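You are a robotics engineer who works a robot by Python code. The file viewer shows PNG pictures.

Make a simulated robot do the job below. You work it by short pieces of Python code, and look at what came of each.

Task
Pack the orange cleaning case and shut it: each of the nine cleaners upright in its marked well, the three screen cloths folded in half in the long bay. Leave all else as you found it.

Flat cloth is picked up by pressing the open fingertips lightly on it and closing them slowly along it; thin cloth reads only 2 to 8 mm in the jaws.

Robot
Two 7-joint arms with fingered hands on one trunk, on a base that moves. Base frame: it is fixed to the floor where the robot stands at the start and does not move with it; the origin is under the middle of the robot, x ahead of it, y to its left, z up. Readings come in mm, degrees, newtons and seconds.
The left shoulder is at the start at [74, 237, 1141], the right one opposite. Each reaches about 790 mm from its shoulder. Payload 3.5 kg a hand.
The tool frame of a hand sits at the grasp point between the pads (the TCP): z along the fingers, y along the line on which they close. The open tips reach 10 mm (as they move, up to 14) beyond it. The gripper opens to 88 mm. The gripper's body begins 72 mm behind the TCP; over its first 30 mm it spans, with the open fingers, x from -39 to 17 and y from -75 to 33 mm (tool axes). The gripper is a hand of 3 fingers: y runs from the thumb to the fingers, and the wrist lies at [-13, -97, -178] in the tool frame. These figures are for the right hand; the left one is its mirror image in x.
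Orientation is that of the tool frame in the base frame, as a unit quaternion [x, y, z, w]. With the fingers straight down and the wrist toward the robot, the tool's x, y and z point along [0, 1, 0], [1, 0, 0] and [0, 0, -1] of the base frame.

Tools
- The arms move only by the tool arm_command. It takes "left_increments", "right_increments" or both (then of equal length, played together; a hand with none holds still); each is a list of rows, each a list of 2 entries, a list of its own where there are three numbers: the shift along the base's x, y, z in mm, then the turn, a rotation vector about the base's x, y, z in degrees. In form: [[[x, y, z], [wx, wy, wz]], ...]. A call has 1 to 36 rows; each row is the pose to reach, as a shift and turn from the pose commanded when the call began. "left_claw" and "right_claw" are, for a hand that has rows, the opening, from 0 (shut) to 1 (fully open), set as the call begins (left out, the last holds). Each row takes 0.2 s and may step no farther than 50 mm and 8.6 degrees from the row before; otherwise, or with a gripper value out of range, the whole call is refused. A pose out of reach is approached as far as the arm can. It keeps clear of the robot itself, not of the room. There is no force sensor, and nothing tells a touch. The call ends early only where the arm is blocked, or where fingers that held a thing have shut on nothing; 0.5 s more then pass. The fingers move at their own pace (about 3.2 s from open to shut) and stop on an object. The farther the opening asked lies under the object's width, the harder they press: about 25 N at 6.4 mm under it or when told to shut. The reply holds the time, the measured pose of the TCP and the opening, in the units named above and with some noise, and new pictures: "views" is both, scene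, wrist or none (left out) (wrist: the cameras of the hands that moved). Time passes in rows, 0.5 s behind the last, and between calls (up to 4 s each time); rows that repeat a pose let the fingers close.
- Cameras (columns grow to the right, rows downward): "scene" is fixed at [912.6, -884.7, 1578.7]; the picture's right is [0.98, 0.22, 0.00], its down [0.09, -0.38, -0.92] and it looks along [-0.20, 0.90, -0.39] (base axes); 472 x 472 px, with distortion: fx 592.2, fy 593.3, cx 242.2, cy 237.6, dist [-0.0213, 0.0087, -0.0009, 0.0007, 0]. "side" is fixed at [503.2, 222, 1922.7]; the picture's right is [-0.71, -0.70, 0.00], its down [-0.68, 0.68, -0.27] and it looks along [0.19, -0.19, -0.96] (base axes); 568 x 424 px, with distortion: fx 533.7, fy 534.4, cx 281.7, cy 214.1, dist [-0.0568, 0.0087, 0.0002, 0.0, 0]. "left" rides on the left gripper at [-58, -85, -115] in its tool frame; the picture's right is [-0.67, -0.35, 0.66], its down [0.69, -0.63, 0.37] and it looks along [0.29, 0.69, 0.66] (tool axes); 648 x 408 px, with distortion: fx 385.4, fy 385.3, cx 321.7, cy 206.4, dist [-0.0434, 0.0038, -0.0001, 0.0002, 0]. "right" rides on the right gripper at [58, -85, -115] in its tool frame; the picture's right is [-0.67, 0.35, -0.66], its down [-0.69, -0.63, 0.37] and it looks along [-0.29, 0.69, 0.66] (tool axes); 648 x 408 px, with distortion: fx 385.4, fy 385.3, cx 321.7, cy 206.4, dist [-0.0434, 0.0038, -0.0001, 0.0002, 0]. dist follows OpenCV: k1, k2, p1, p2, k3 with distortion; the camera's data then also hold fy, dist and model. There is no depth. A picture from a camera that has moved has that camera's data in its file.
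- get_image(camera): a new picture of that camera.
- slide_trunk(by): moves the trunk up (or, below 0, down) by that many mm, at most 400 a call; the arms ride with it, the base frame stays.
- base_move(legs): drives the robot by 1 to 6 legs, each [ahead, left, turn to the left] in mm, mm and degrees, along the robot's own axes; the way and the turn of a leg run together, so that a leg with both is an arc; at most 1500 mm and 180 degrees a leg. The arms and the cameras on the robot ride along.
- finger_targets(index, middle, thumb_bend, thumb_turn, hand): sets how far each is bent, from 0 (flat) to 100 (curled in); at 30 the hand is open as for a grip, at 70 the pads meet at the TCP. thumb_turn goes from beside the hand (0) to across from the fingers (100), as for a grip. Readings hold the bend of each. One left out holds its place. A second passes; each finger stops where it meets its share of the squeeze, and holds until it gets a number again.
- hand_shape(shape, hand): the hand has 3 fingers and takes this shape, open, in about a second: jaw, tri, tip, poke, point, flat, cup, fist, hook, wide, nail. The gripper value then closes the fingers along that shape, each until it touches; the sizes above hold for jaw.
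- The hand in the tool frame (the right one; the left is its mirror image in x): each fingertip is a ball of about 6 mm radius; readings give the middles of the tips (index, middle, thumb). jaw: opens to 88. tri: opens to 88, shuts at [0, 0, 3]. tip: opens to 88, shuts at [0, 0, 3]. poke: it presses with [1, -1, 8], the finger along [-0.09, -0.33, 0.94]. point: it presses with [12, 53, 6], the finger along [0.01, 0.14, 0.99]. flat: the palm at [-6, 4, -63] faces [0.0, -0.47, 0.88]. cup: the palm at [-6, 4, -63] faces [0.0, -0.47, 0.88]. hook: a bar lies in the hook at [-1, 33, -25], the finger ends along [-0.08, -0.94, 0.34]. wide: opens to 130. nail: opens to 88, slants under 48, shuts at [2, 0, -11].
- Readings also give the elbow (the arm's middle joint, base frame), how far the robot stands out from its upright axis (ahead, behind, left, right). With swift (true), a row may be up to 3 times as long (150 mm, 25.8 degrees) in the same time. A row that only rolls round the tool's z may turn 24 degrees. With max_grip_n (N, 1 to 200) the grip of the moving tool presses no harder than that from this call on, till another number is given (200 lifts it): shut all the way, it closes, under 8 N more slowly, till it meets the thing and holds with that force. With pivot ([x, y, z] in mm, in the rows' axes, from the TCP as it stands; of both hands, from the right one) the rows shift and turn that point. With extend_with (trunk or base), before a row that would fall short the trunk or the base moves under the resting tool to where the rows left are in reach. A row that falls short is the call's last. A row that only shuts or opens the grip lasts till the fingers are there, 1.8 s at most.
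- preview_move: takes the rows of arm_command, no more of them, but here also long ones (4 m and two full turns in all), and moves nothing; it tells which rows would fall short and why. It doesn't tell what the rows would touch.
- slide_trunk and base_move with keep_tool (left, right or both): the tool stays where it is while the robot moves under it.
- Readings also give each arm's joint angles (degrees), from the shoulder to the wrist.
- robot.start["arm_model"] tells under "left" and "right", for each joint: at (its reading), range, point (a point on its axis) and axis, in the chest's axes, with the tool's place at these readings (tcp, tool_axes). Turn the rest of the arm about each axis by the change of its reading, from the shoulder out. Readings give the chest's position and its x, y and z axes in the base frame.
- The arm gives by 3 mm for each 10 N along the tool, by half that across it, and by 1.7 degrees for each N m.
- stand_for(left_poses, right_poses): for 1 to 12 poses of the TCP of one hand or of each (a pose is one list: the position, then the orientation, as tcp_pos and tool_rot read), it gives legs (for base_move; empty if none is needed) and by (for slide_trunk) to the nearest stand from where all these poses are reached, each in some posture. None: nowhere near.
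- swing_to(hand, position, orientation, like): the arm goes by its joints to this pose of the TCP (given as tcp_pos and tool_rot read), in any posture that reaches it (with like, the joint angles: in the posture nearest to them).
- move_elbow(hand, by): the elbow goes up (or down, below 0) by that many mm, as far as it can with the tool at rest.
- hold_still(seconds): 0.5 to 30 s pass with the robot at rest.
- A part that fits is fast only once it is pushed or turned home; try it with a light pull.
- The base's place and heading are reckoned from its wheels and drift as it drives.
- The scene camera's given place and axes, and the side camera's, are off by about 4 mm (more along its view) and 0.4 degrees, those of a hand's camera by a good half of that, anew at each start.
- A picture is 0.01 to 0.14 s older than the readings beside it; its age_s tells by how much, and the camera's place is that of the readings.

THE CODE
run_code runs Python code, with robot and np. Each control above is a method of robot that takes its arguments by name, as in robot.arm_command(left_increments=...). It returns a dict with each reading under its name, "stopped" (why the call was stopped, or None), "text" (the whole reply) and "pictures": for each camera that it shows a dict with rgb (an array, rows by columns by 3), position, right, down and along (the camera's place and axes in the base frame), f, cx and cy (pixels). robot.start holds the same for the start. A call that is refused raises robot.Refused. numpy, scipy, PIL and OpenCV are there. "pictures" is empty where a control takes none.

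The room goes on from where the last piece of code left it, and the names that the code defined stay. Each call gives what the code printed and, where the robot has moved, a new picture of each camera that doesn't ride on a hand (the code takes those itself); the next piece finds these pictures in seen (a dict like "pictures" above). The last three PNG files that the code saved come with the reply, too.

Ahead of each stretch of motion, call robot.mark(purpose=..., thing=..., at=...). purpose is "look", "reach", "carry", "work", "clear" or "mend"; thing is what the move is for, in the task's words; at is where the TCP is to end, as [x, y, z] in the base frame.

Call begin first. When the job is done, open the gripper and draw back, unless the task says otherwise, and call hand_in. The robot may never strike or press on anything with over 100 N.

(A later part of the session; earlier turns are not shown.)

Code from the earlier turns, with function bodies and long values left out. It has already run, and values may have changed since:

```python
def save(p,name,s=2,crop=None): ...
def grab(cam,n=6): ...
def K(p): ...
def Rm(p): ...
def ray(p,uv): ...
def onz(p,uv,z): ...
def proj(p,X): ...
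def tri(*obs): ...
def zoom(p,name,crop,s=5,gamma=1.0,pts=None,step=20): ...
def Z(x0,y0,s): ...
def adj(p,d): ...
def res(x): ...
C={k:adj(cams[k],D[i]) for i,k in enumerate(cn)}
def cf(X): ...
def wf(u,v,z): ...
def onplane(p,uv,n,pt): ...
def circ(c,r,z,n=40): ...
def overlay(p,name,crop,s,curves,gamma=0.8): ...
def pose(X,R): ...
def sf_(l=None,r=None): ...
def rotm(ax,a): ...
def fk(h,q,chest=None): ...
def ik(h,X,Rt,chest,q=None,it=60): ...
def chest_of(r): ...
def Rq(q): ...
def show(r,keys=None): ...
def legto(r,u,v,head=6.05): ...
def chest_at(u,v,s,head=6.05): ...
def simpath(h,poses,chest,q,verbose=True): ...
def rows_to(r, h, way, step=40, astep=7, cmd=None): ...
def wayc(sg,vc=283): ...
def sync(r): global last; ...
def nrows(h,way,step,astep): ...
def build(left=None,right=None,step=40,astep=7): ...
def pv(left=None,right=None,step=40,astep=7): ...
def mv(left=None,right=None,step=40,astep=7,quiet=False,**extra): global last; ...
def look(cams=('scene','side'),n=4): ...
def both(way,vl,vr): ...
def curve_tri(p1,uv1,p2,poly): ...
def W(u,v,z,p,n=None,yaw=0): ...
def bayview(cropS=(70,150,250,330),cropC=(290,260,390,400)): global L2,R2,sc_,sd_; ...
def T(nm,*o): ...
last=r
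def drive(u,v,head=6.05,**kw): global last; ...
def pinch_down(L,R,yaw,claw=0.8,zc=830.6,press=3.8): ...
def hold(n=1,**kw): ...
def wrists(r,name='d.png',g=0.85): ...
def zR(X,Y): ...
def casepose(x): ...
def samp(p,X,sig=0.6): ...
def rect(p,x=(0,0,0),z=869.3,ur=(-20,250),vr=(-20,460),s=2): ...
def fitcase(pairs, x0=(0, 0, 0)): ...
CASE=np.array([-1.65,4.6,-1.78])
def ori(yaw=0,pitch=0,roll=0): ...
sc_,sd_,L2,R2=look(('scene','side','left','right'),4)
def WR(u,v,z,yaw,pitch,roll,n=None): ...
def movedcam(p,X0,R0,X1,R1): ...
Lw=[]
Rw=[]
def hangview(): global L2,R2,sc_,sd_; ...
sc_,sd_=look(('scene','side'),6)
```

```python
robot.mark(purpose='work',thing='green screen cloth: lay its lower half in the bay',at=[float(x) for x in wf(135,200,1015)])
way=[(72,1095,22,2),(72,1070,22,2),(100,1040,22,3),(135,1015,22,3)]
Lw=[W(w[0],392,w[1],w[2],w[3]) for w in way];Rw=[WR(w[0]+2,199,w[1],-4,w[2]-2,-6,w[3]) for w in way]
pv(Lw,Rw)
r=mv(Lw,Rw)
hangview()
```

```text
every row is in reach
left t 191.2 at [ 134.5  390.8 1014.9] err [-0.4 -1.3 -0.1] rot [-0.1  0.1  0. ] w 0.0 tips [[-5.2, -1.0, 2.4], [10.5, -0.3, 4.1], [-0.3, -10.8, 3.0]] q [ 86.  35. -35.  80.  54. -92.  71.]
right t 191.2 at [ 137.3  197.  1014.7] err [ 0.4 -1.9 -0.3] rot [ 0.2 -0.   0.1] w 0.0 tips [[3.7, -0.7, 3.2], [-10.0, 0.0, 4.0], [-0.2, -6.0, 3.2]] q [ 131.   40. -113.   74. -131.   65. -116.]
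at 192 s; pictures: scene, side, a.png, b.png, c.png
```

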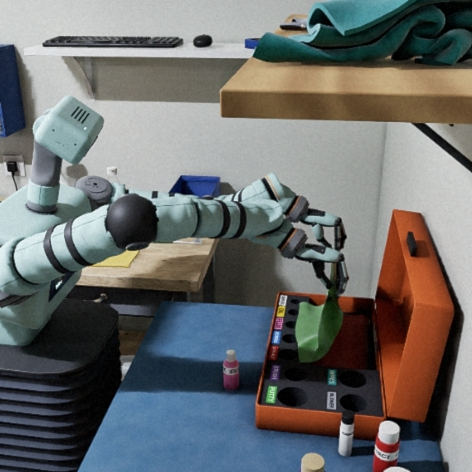

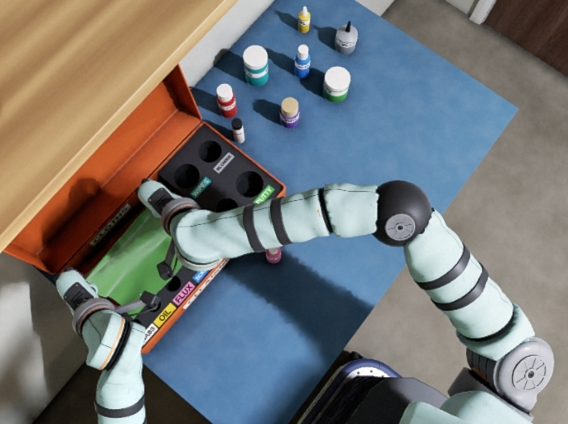

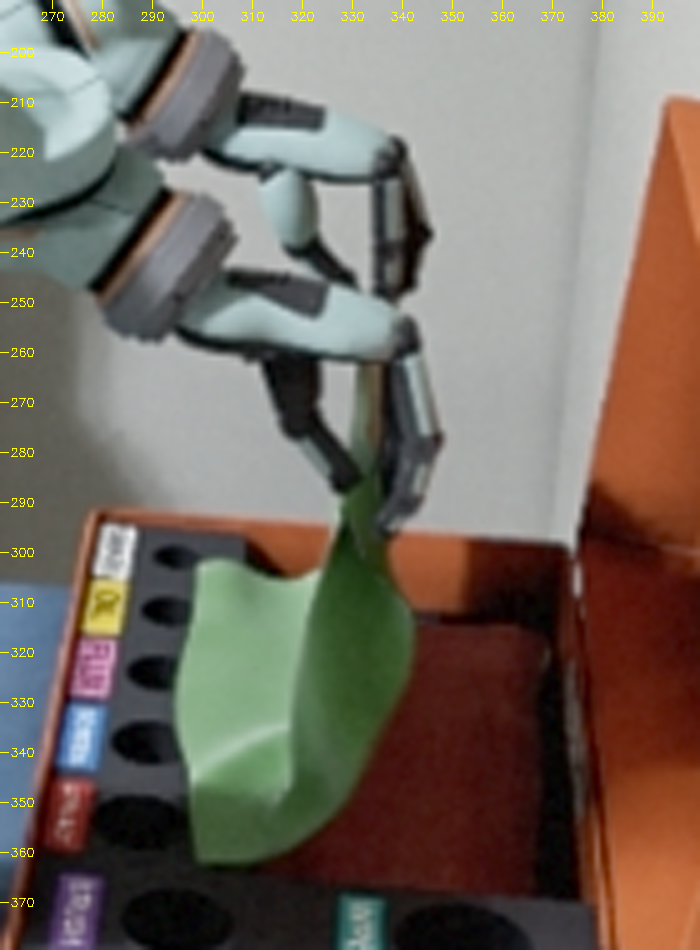

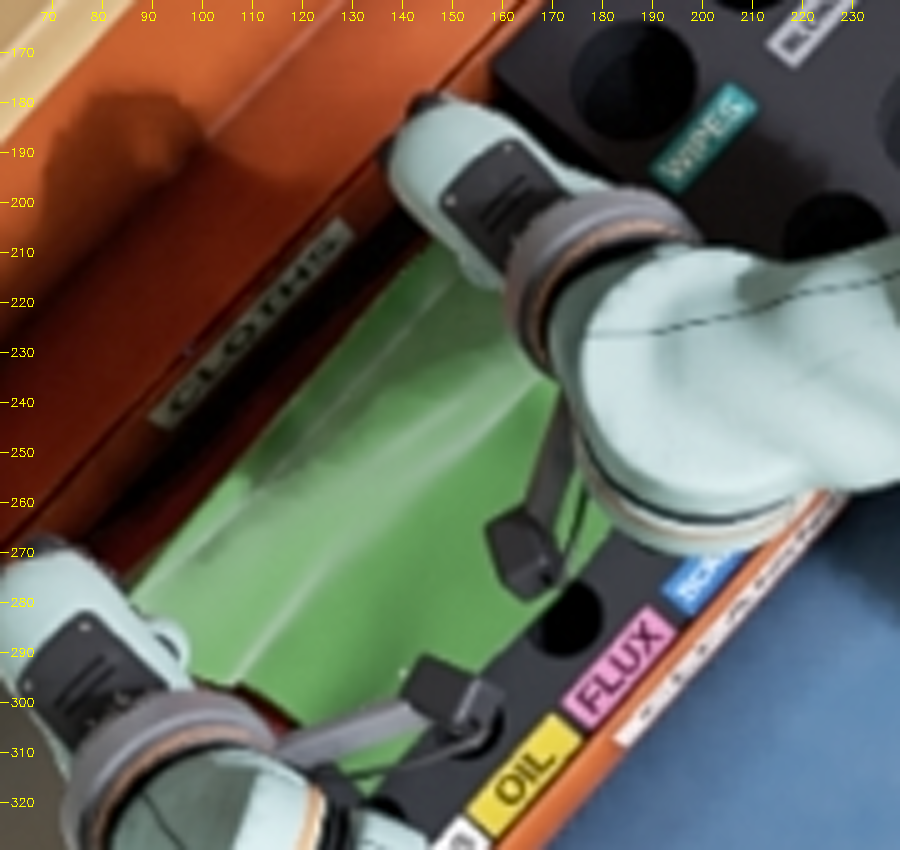

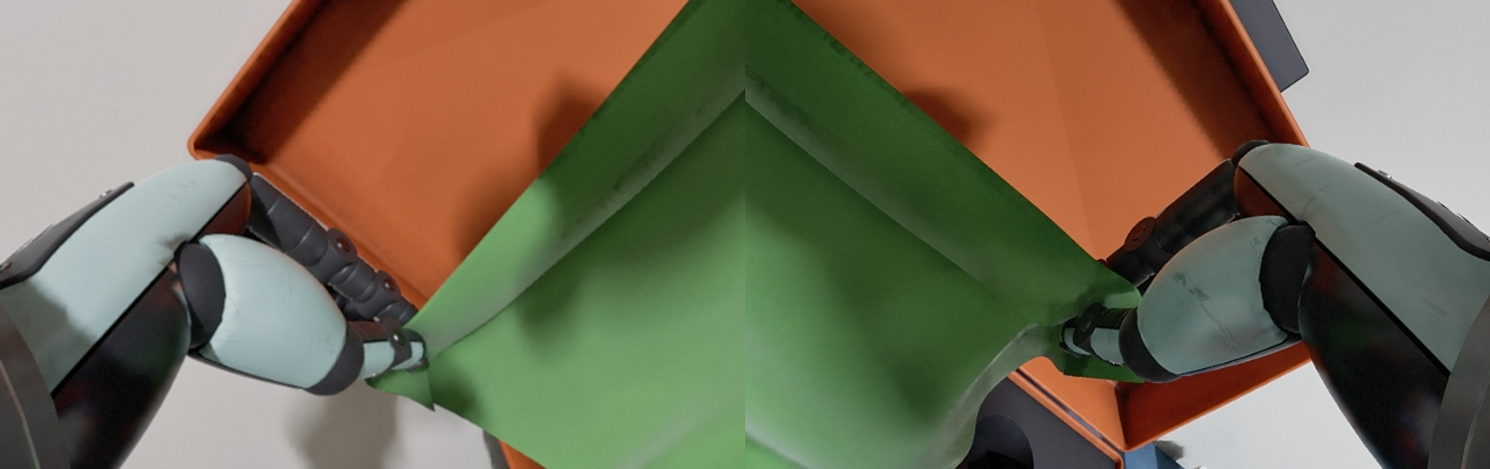

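```python
print(cf(onz(sc_,(299,361.5),871)),cf(onz(sc_,(299,301.5),871)),cf(onz(sc_,(294.5,330),871)))
way=[(160,1018,22,2,4),(182,1015,22,2,6),(198,985,22,2,4)]
Lw=[W(w[0],392+w[4],w[1],w[2],w[3]) for w in way];Rw=[WR(w[0],199+w[4],w[1],-4,w[2]-2,-6,w[3]) for w in way]
pv(Lw,Rw)
r=mv(Lw,Rw)
hangview()
```

```text
[ 69.5 151.3 871. ] [ 54. 400. 871.] [ 52.1 269.7 871. ]
every row is in reach
left t 193.7 at [198.5 394.6 984.4] err [ 0.6 -1.3 -0.6] rot [-0.1 -0.1  0.1] w 0.0 tips [[-5.2, -1.0, 2.4], [10.5, -0.3, 4.1], [-0.3, -10.8, 3.0]] q [ 91.  29. -38.  56.  47. -72.  59.]
right t 193.7 at [199.1 201.5 984.6] err [ 1.2 -1.4 -0.4] rot [ 0.2 -0.   0.1] w 0.0 tips [[3.7, -0.7, 3.2], [-10.0, 0.0, 4.0], [-0.2, -6.0, 3.2]] q [ 121.   29. -110.   49. -124.   57. -127.]
at 194 s; pictures: scene, side, a.png, b.png, c.png
```

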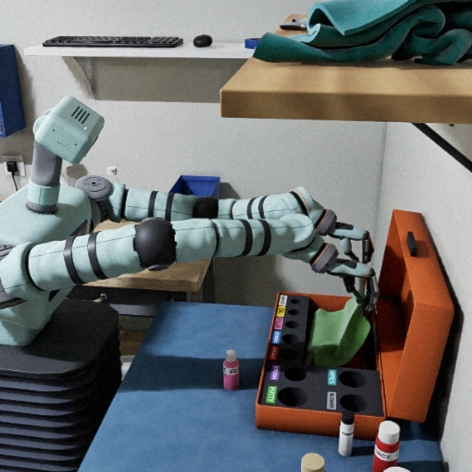

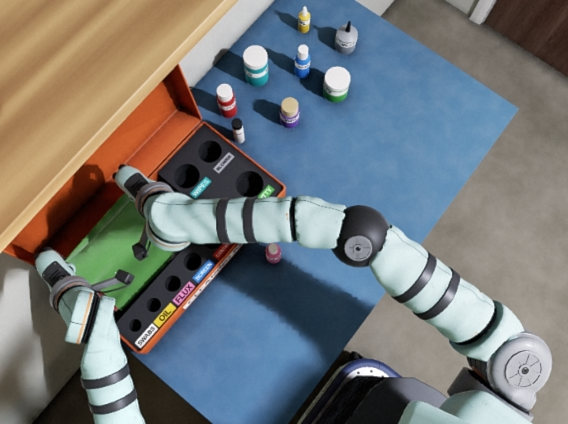

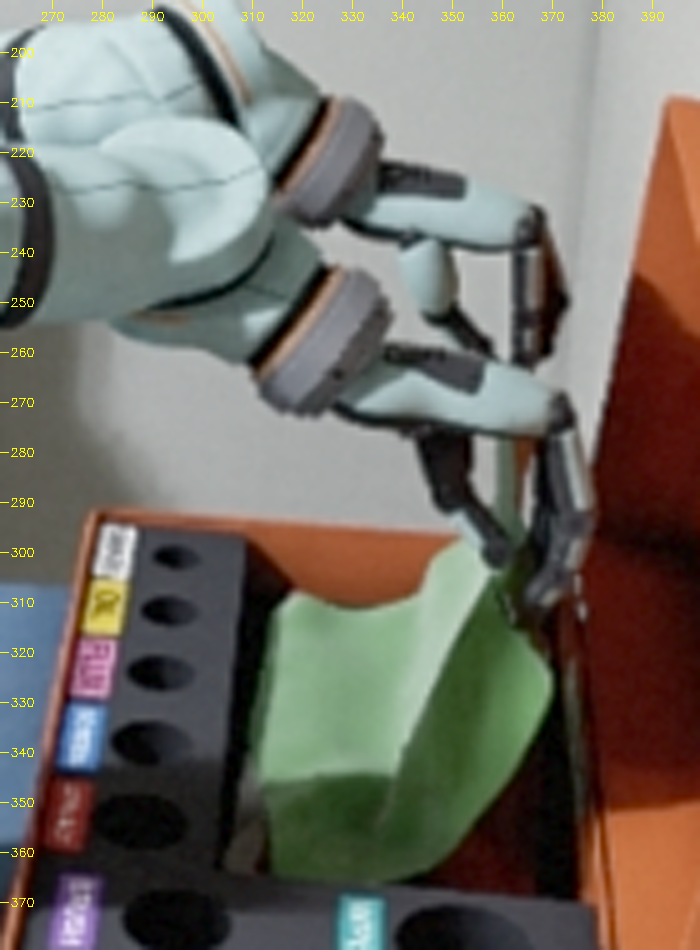

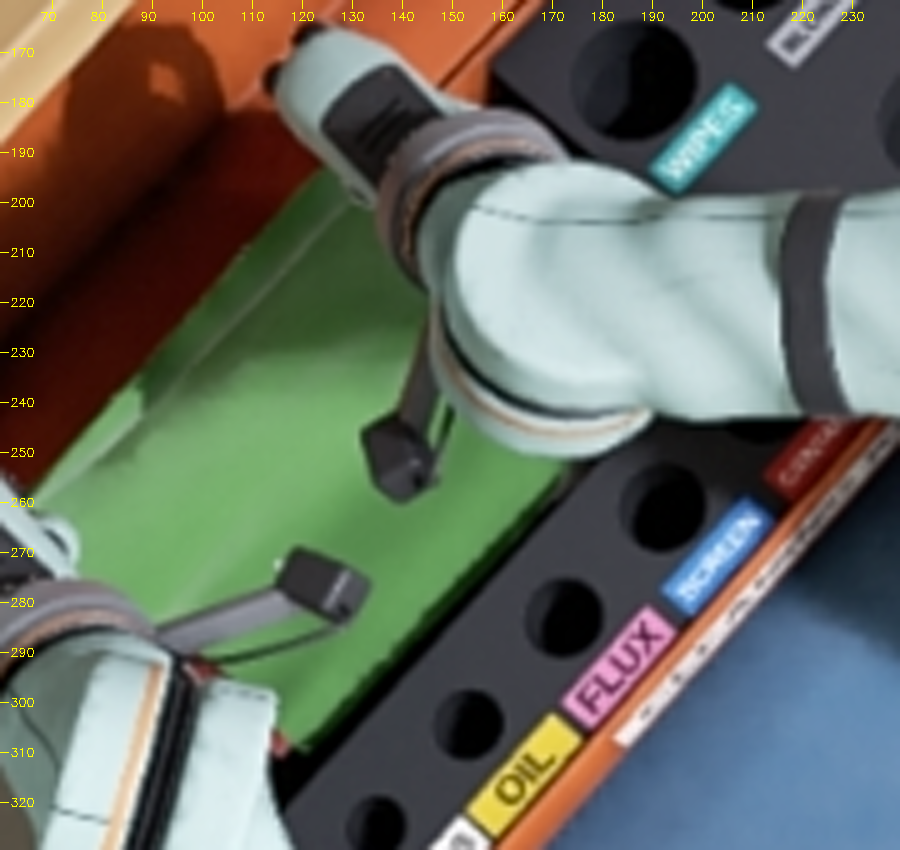

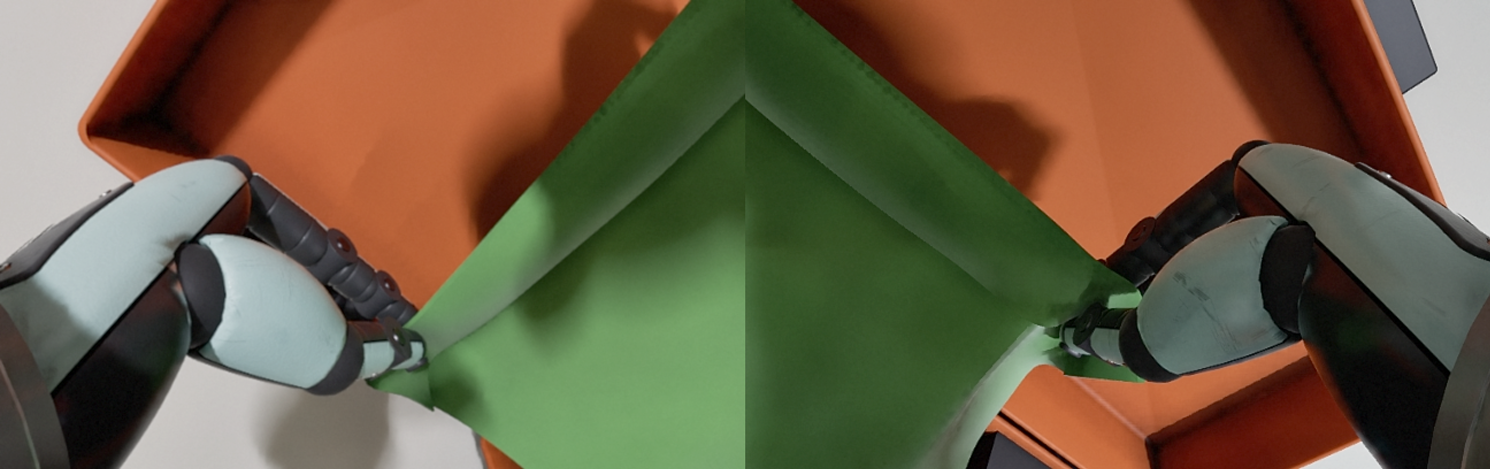

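```python
print([cf(onz(sd_,uv,855))[:2].tolist() for uv in [(119,309),(140,285),(160,264),(171,253)]],cf(onz(sc_,(314,365),858)))
robot.mark(purpose='work',thing='green screen cloth: fold it in half',at=[float(x) for x in wf(140,204,900)])
way=[(212,960,22,2),(214,940,22,2),(188,936,19,2),(160,924,15,2),(140,903,11,2)]
Lw=[W(w[0],396,w[1],w[2],w[3]) for w in way];Rw=[WR(w[0]+2,204,w[1],-4,w[2]-2,-6,w[3]) for w in way]
pv(Lw,Rw)
r=mv(Lw,Rw)
bayview()
```

```text
[[92.9, 403.1], [94.2, 341.3], [92.9, 284.1], [91.3, 253.1]] [100.2 162.1 858. ]
every row is in reach
left t 196.3 at [140.1 393.9 902.3] err [ 0.3 -2.1 -0.7] rot [ 0.2 -0.1  0.1] w 0.0 tips [[-4.9, 0.1, 2.9], [10.6, 0.3, 4.6], [0.6, -9.7, 2.9]] q [ 81.  31. -38.  70.  54. -86.  67.]
right t 196.3 at [141.9 202.7 903.1] err [ 0.  -1.3  0.1] rot [0.2 0.  0.2] w 0.0 tips [[5.1, 0.8, 3.1], [-10.0, 0.0, 4.0], [-0.2, -6.0, 3.2]] q [ 119.   33. -112.   64. -123.   61. -122.]
at 196 s; pictures: scene, side, b.png, a.png, c.png
```

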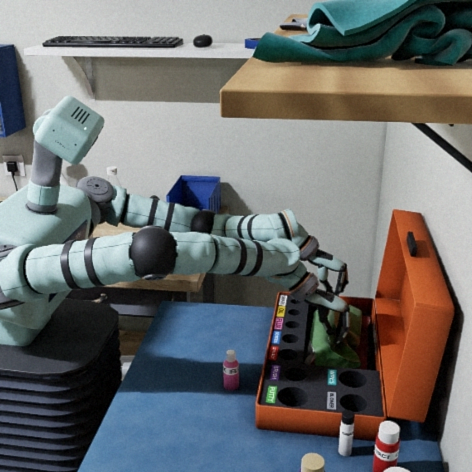

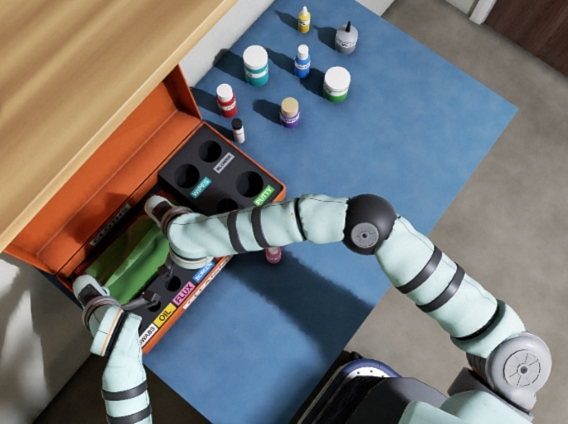

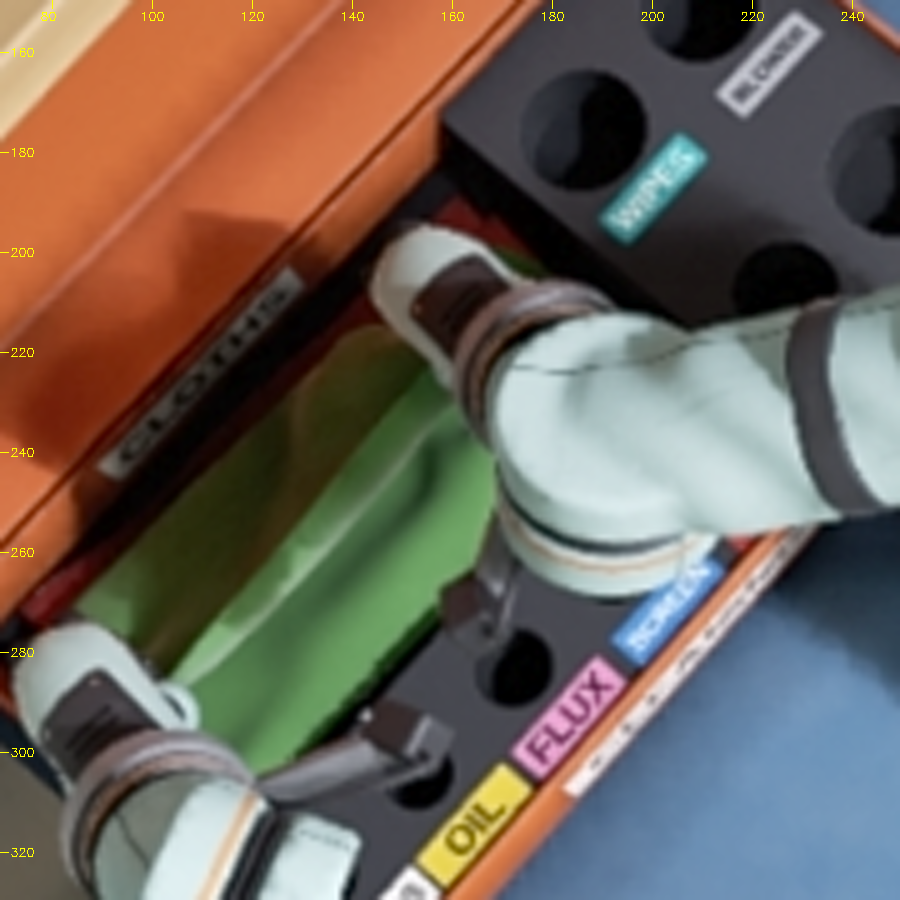

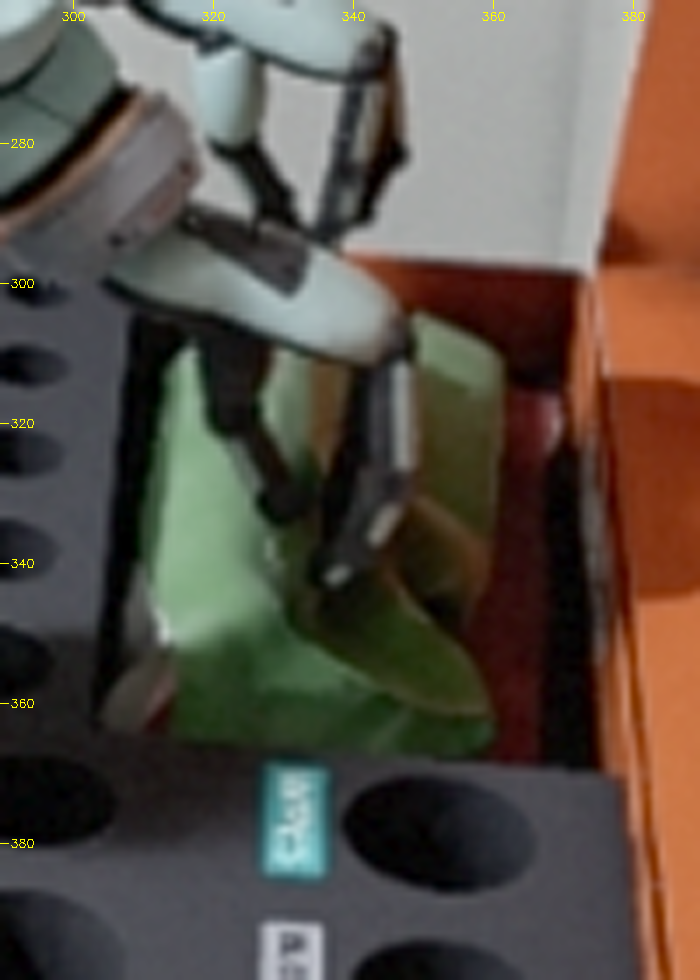

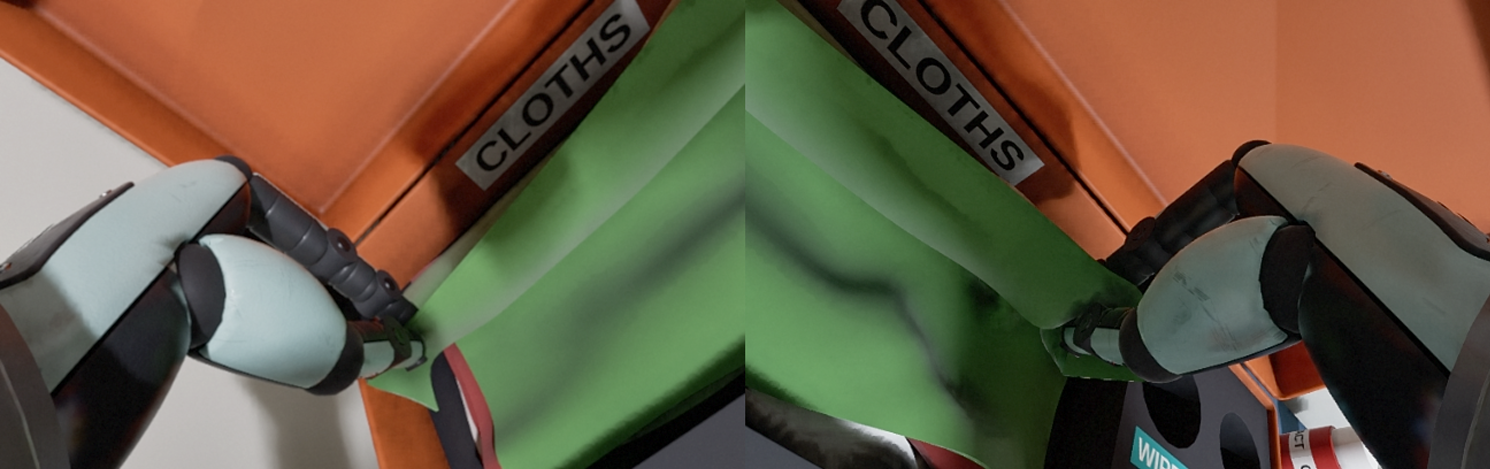

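```python
Lw=[W(122,395,889,7,2)];Rw=[WR(126,203,889,-4,6,-6,2)]
r=mv(Lw,Rw)
robot.mark(purpose='clear',thing='green screen cloth',at=[float(x) for x in wf(110,200,945)])
Lw=[W(122,395,889,7,5),W(122,395,905,7,2),W(112,393,945,7,2)];Rw=[WR(126,203,889,-4,6,-6,5),WR(126,203,905,-4,6,-6,2),WR(112,198,945,-2,6,-2,2)]
r=mv(Lw,Rw,left_claw=0.45,right_claw=0.5)
bayview()
```

```text
left t 197.1 at [121.8 393.4 888.3] err [-0.1 -1.6 -0.7] rot [ 0.1 -0.1 -0. ] w 0.0 tips [[-4.9, 0.1, 2.9], [9.6, 1.4, 3.8], [0.6, -9.7, 2.9]] q [ 79.  31. -37.  73.  58. -91.  68.]
right t 197.1 at [126.  201.5 888.7] err [ 0.1 -1.5 -0.3] rot [ 0.1 -0.3  0.1] w 0.0 tips [[5.1, 0.8, 3.1], [-10.0, 0.0, 4.0], [-0.2, -6.0, 3.2]] q [ 119.   34. -112.   67. -123.   62. -121.]
left t 200.3 at [111.9 390.5 944.4] err [ 0.1 -2.5 -0.6] rot [ 0.1 -0.1 -0. ] w 39.8 tips [[-4.7, 26.5, 2.2], [8.8, 26.4, 3.0], [0.4, -26.5, 2.8]] q [  83.   32.  -34.   75.   64. -100.   71.]
right t 200.3 at [112.  195.8 944.8] err [ 0.2 -2.2 -0.2] rot [ 0.  -0.  -0.1] w 43.7 tips [[4.6, 27.6, 2.5], [-9.1, 28.2, 3.9], [0.5, -28.8, 3.3]] q [ 124.   41. -109.   74. -119.   62. -124.]
at 200 s; pictures: scene, side, b.png, a.png, c.png
```

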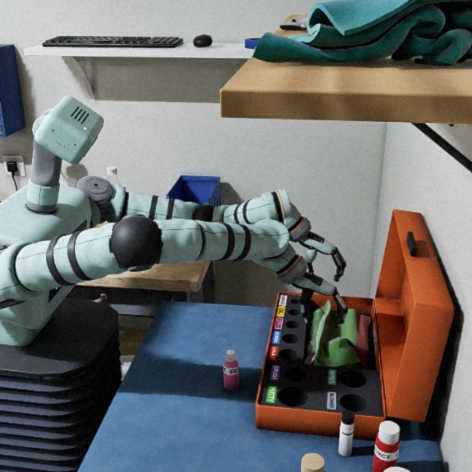

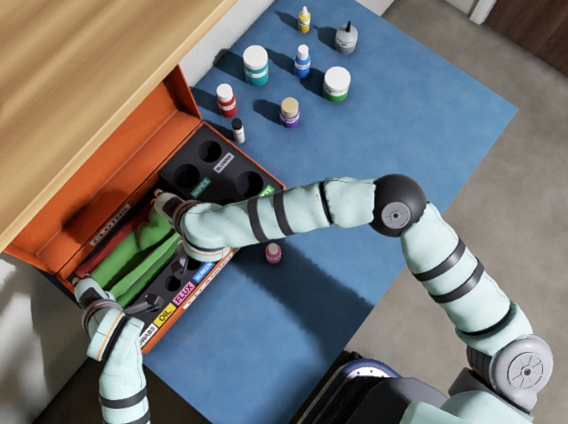

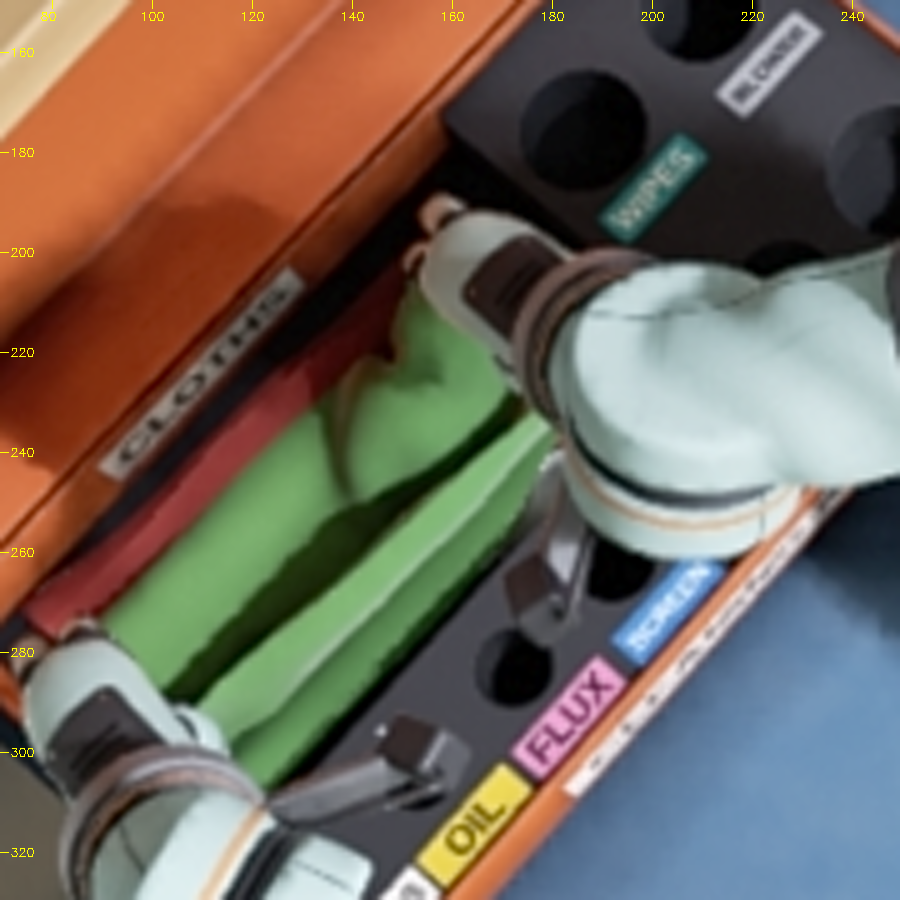

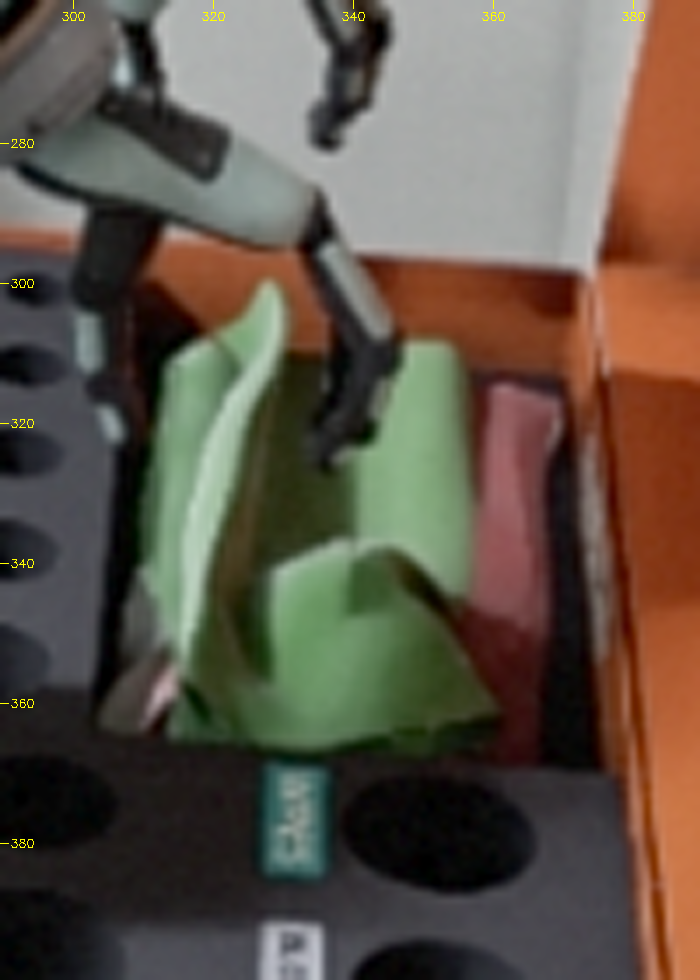

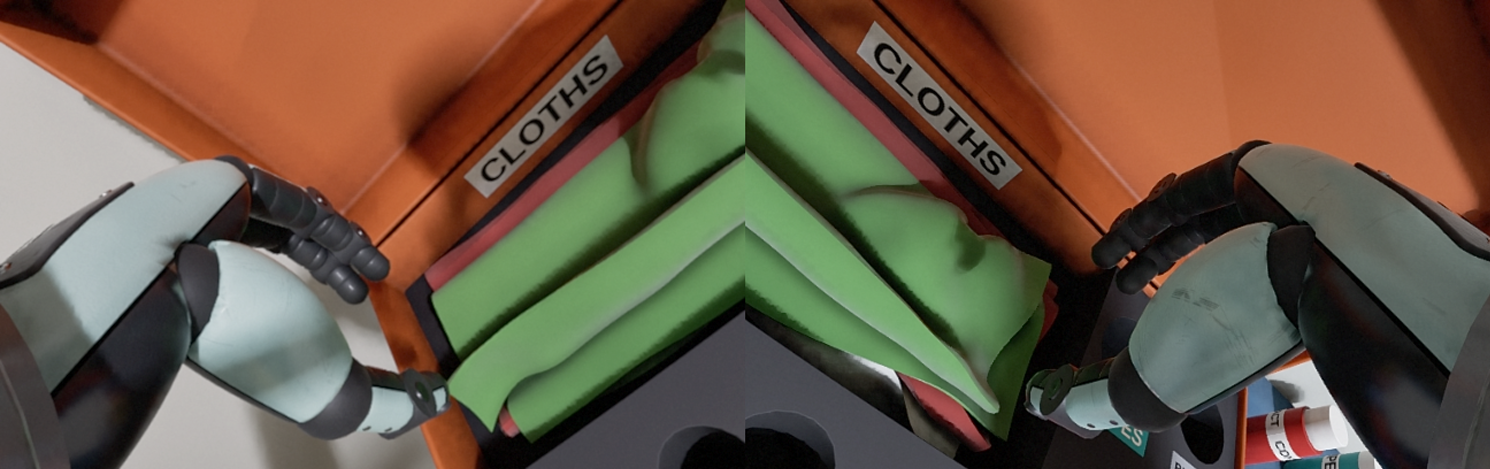

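```python
zoom(R2,'a.png',(0,100,300,408),3.2,0.75);zoom(L2,'b.png',(350,0,648,408),2.5,0.8);zoom(sc_,'c.png',(300,295,380,375),12,0.7,step=10)
T('lump peak',(sd_,(148,222)),(sc_,(344,338)))
T('foldR',(R2,(265,228)),(sc_,(361,362)))
T('foldL',(L2,(377,253)),(sc_,(355,309)))
T('crestL',(L2,(390,332)),(sc_,(328,300)))
T('topL',(L2,(428,375)),(sc_,(321,310)))
T('botL',(L2,(460,385)),(sc_,(314,310)))
T('topR',(R2,(217,358)),(sc_,(315,358)))
T('botR',(R2,(226,382)),(sc_,(314,365)))
```

```text
lump peak [161.5 237.1 881.7] [1.3, 1.3]
foldR [197.4 187.  859. ] [1.3, 1.3]
foldL [188.5 404.6 857.9] [1.1, 1.1]
crestL [123.7 413.6 873.5] [0.3, 0.3]
topL [108.1 419.4 840.7] [0.0, 0.0]
botL [ 90.9 403.2 848.5] [0.3, 0.3]
topR [102.1 178.1 864.7] [0.7, 0.7]
botR [ 99.6 163.5 856.7] [0.7, 0.7]
at 200 s; pictures: a.png, b.png, c.png
```

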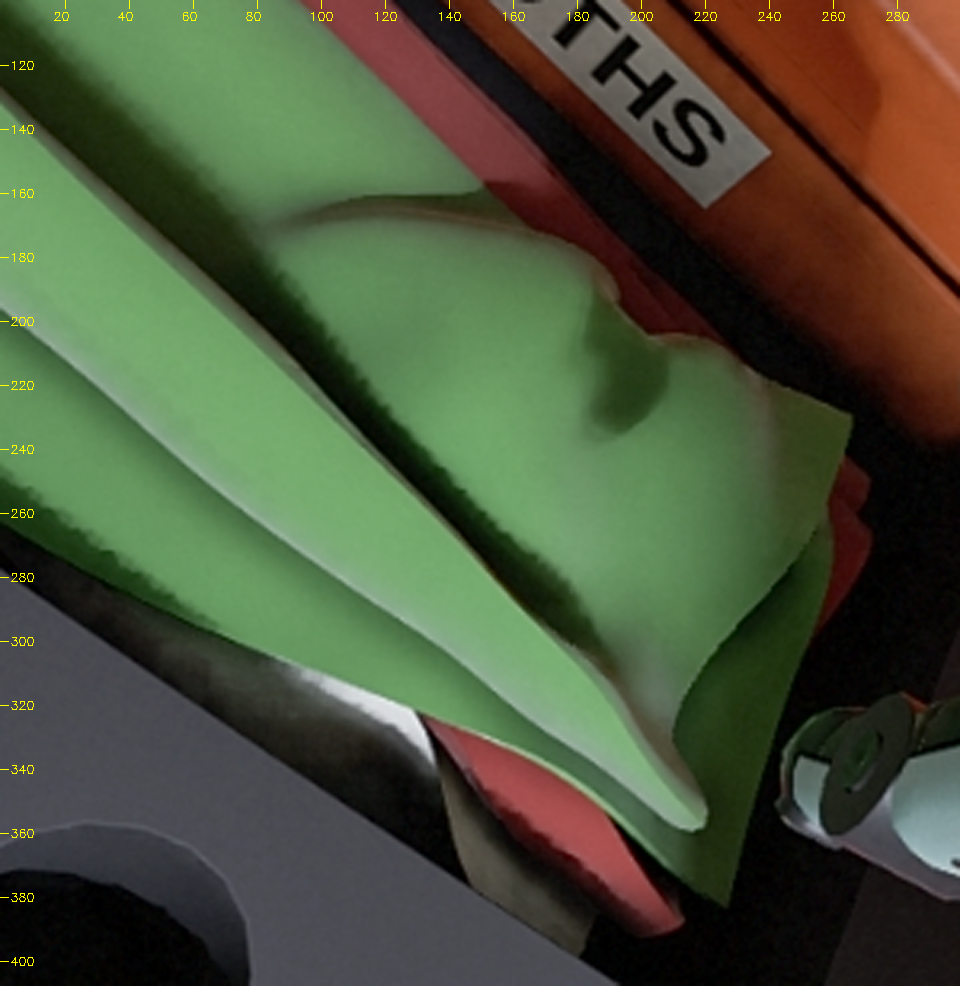

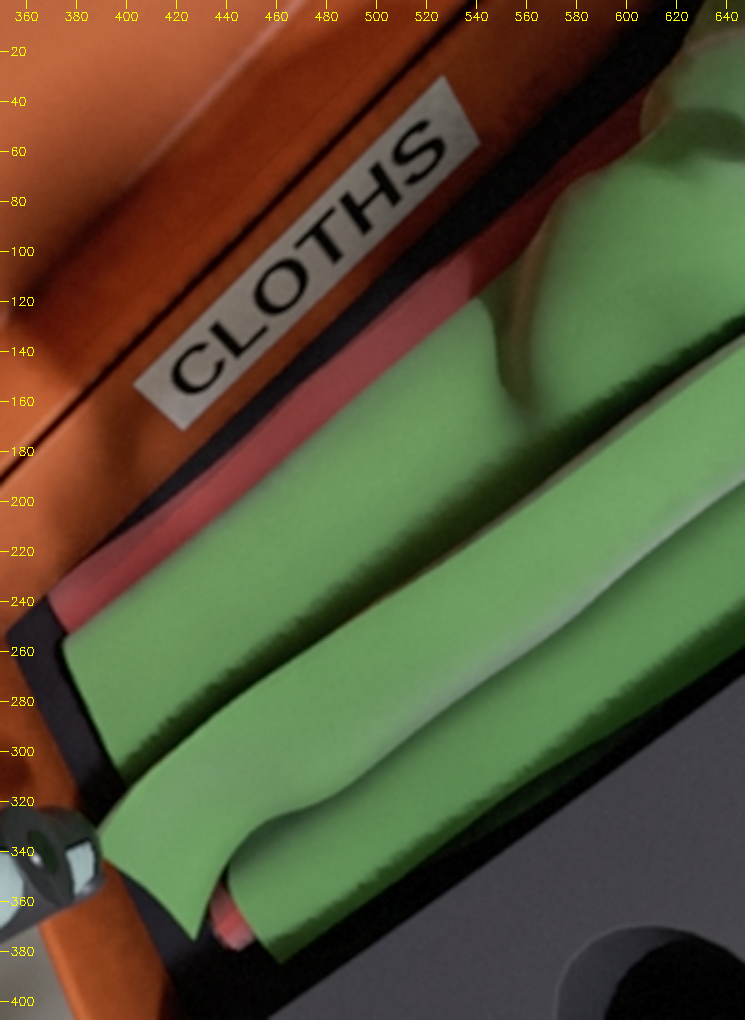

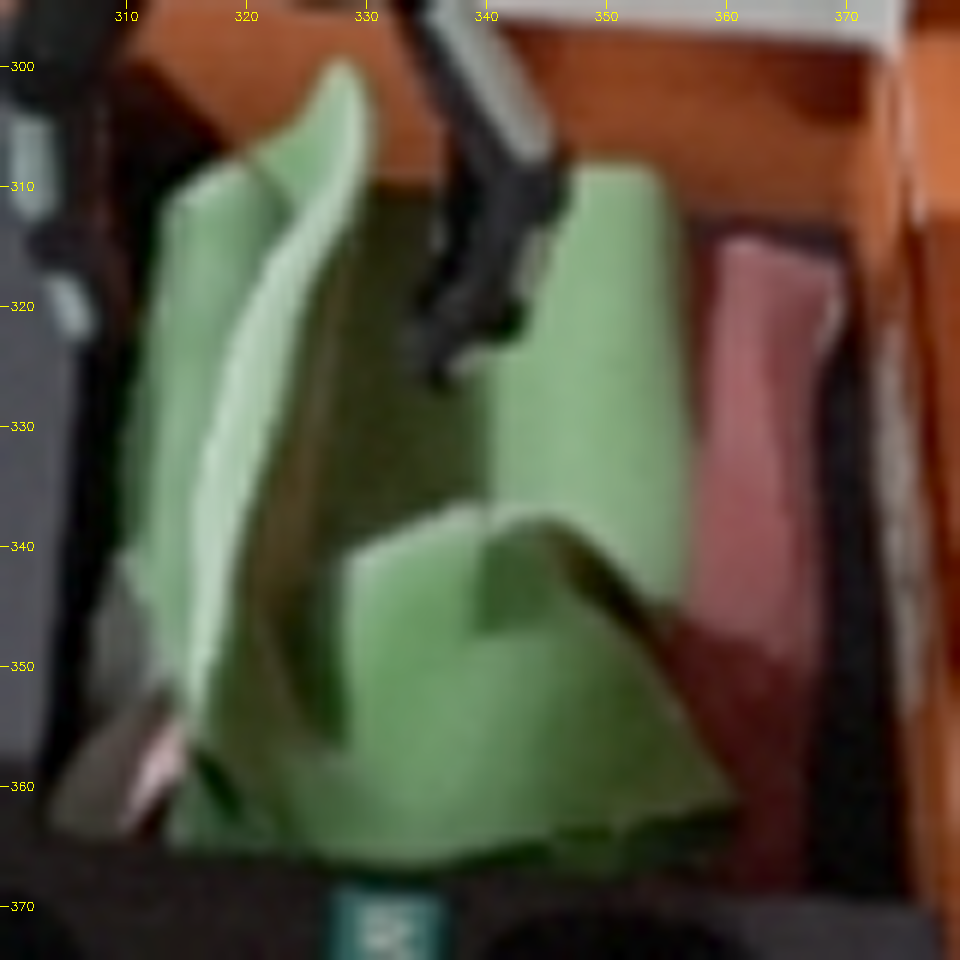

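```python
def TH(u,v,z,p,n=None,yaw=0,y=-39.7):
    R_=ori(yaw,p);X=wf(u,v,z)-R_.apply([0,y,2.5]);return (X,R_)+((n,) if n else ())
robot.mark(purpose='work',thing='green screen cloth: smooth the top layer back',at=[float(x) for x in TH(186,196,856,23)[0]])
Lw=[TH(148,384,890,23,4),TH(149,384,856,23,2),TH(175,384,855.5,23,3)]
Rw=[TH(131,208,890,23,4),TH(133,208,856,23,2),TH(162,202,855.5,23,3)]
pv(Lw,Rw)
simpath('right',[w[:2] for w in Rw]+[TH(190,195,856,23)],chest_of(last),np.array(last['right_joint angles']))
simpath('left',[w[:2] for w in Lw]+[TH(195,384,856,23)],chest_of(last),np.array(last['left_joint angles']));
```

```text
every row is in reach
right [166.6 208.  907.8] err 0.1 [ 116.   36. -112.   69. -145.   50.  -99.] elbow [-188.   13. 1138.]
right [168.6 208.  873.8] err 0.0 [ 112.   34. -112.   66. -149.   49.  -95.] elbow [-184.   18. 1116.]
right [197.6 202.  873.3] err 0.0 [ 110.   30. -111.   54. -142.   43. -102.] elbow [-181.   33. 1098.]
right [225.6 195.  873.8] err 0.2 [ 107.   25. -108.   39. -131.   37. -114.] elbow [-181.   56. 1074.]
left [183.6 384.  907.8] err 0.1 [ 82.  27. -40.  62.  38. -67.  64.] elbow [-210.  552.  979.]
left [184.6 384.  873.8] err 0.0 [ 79.  26. -42.  60.  34. -63.  65.] elbow [-215.  550.  966.]
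left [210.6 384.  873.3] err 0.0 [ 84.  23. -43.  46.  34. -54.  60.] elbow [-205.  524.  985.]
left [230.6 384.  873.8] err 0.2 [ 90.  18. -44.  31.  36. -45.  52.] elbow [-200.  491. 1007.]
at 200 s; pictures: scene, side
```

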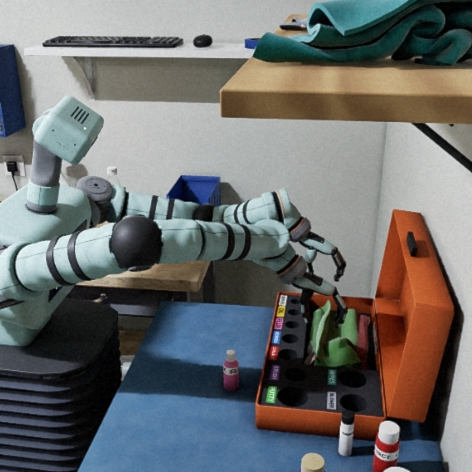

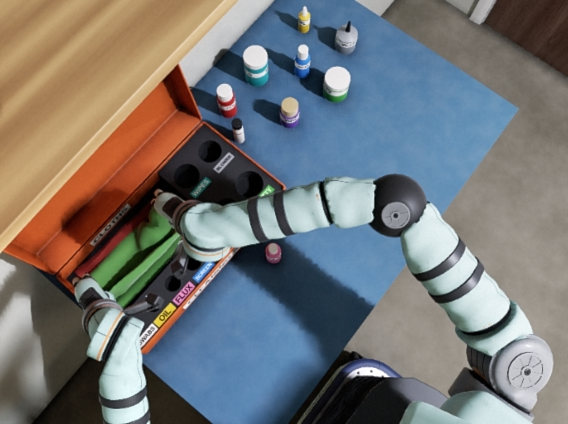

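```python
r=mv(Lw,Rw,left_claw=0.75,right_claw=0.75)
bayview()
```

```text
left t 203.3 at [211.7 381.6 872.2] err [ 1.3 -2.3 -1.1] rot [ 0.3 -0.1  0.2] w 71.8 tips [[-5.1, 38.2, 3.1], [8.5, 51.5, 3.6], [-0.1, -40.4, 2.8]] q [ 85.  23. -44.  47.  35. -56.  61.]
right t 203.3 at [199.3 200.5 872.7] err [ 1.8 -1.3 -0.6] rot [ 0.4 -0.1 -0.1] w 65.5 tips [[5.0, 38.5, 2.9], [-9.2, 38.4, 2.7], [0.5, -39.4, 2.3]] q [ 110.   31. -109.   56. -144.   44. -102.]
at 203 s; pictures: scene, side, b.png, a.png, c.png
```

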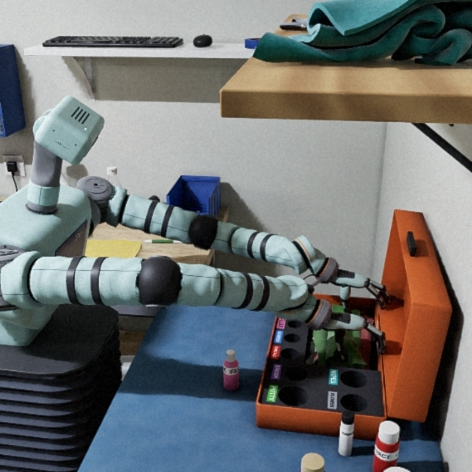

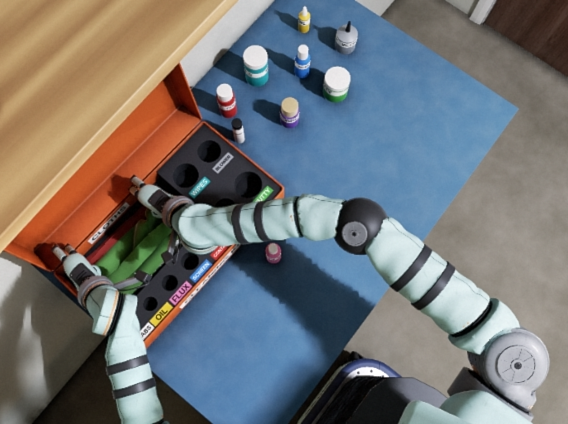

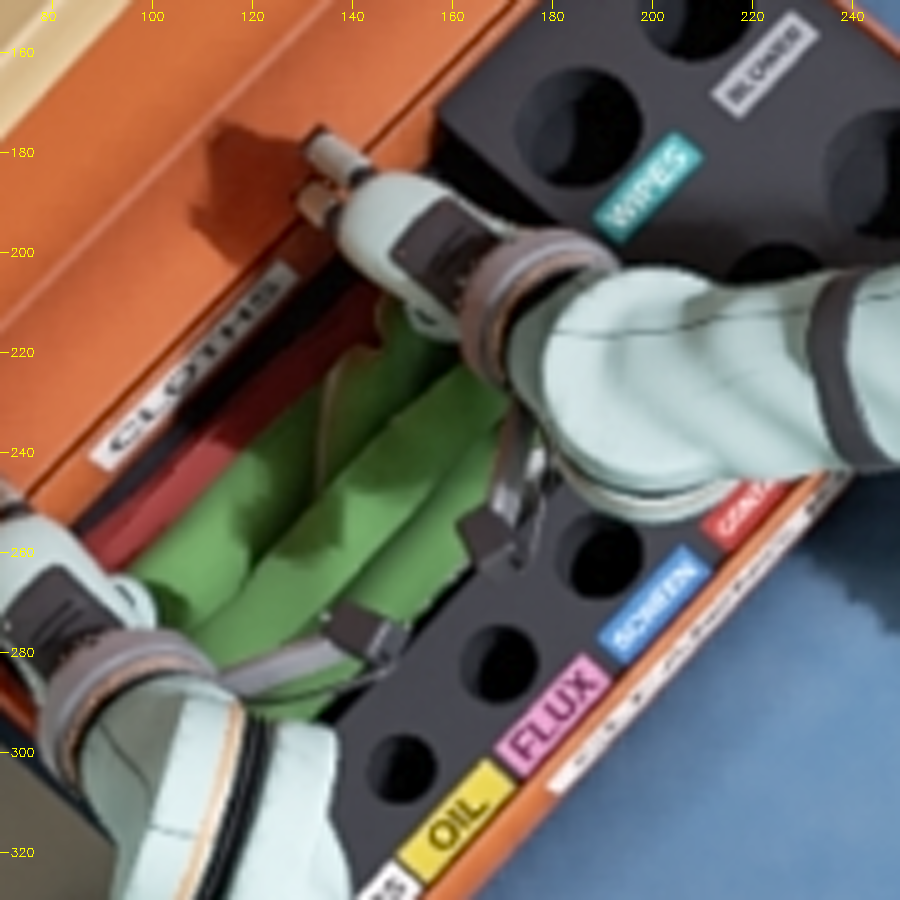

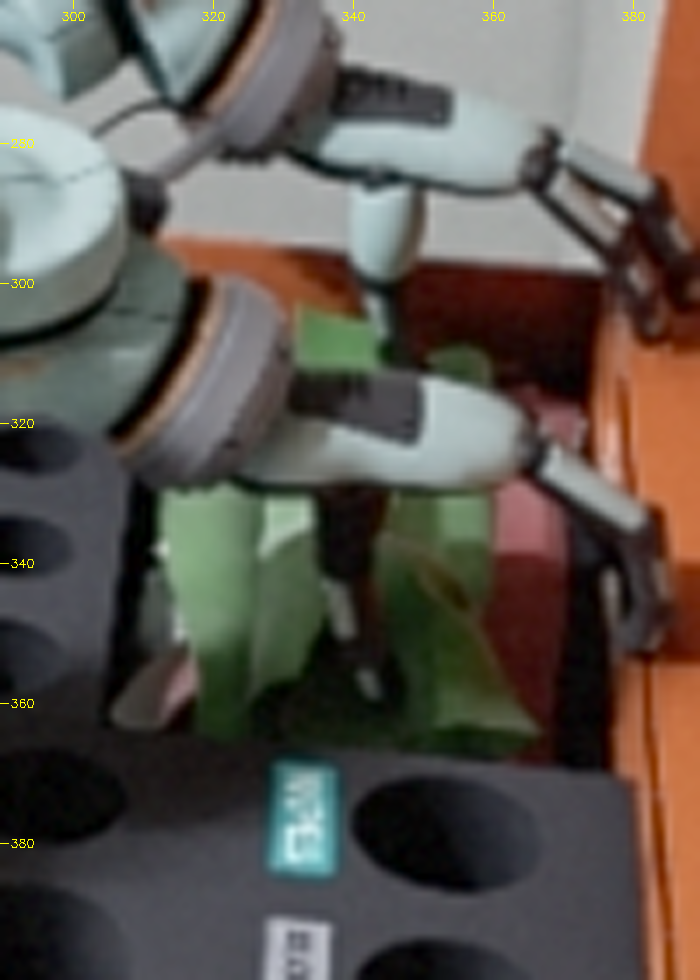

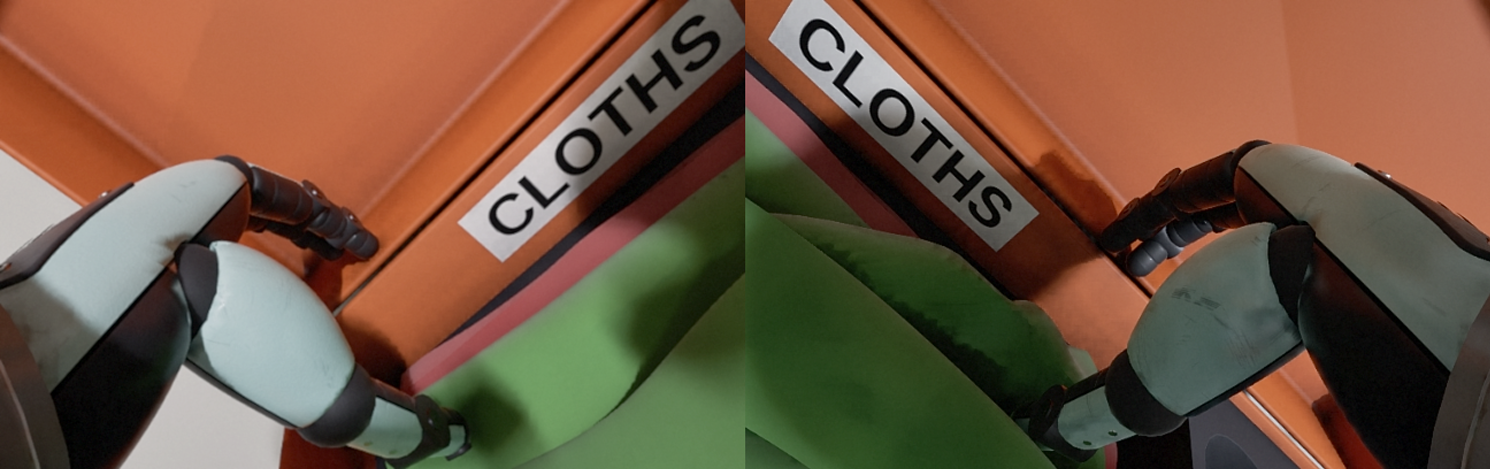

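```python
robot.mark(purpose='clear',thing='green screen cloth',at=[float(x) for x in wf(125,195,950)])
Lw=[TH(177,384,882,23,2),W(190,386,935,16,2),W(125,392,950,7,2)];Rw=[TH(164,202,882,23,2),W(180,200,935,16,2),W(125,195,950,7,2)]
r=mv(Lw,Rw,left_claw=0.72)
bayview()
xs=fitcase([(C['side'],sd_,[(2,32,200,430),(110,215,5,75)])],CASE+[2,1,-.7]);print(xs)
xc=fitcase([(C['scene'],sc_,[(2,32,200,430),(110,215,8,75),(5,100,8,70)])],CASE+[2,1,-.7]);print(xc)
```

```text
left t 205.7 at [125.  389.9 949.8] err [ 0.2 -2.1 -0.2] rot [ 0.2 -0.2  0. ] w 65.5 tips [[-4.7, 37.9, 3.0], [9.1, 37.4, 4.2], [0.2, -37.9, 2.8]] q [ 86.  31. -35.  71.  64. -98.  69.]
right t 205.7 at [125.1 192.8 950.5] err [ 0.3 -2.2  0.5] rot [ 0.1  0.1 -0.1] w 66.7 tips [[4.7, 38.7, 3.1], [-9.2, 39.8, 3.8], [0.5, -39.4, 2.3]] q [ 123.   42. -108.   72. -117.   58. -127.]
(array([-0.89280902,  7.98429521, -2.71444684]), np.float64(0.4433483646411198))
(array([-0.89347899,  8.01363201, -2.73814549]), np.float64(0.4384236007682227))
at 206 s; pictures: scene, side, b.png, a.png, c.png
```

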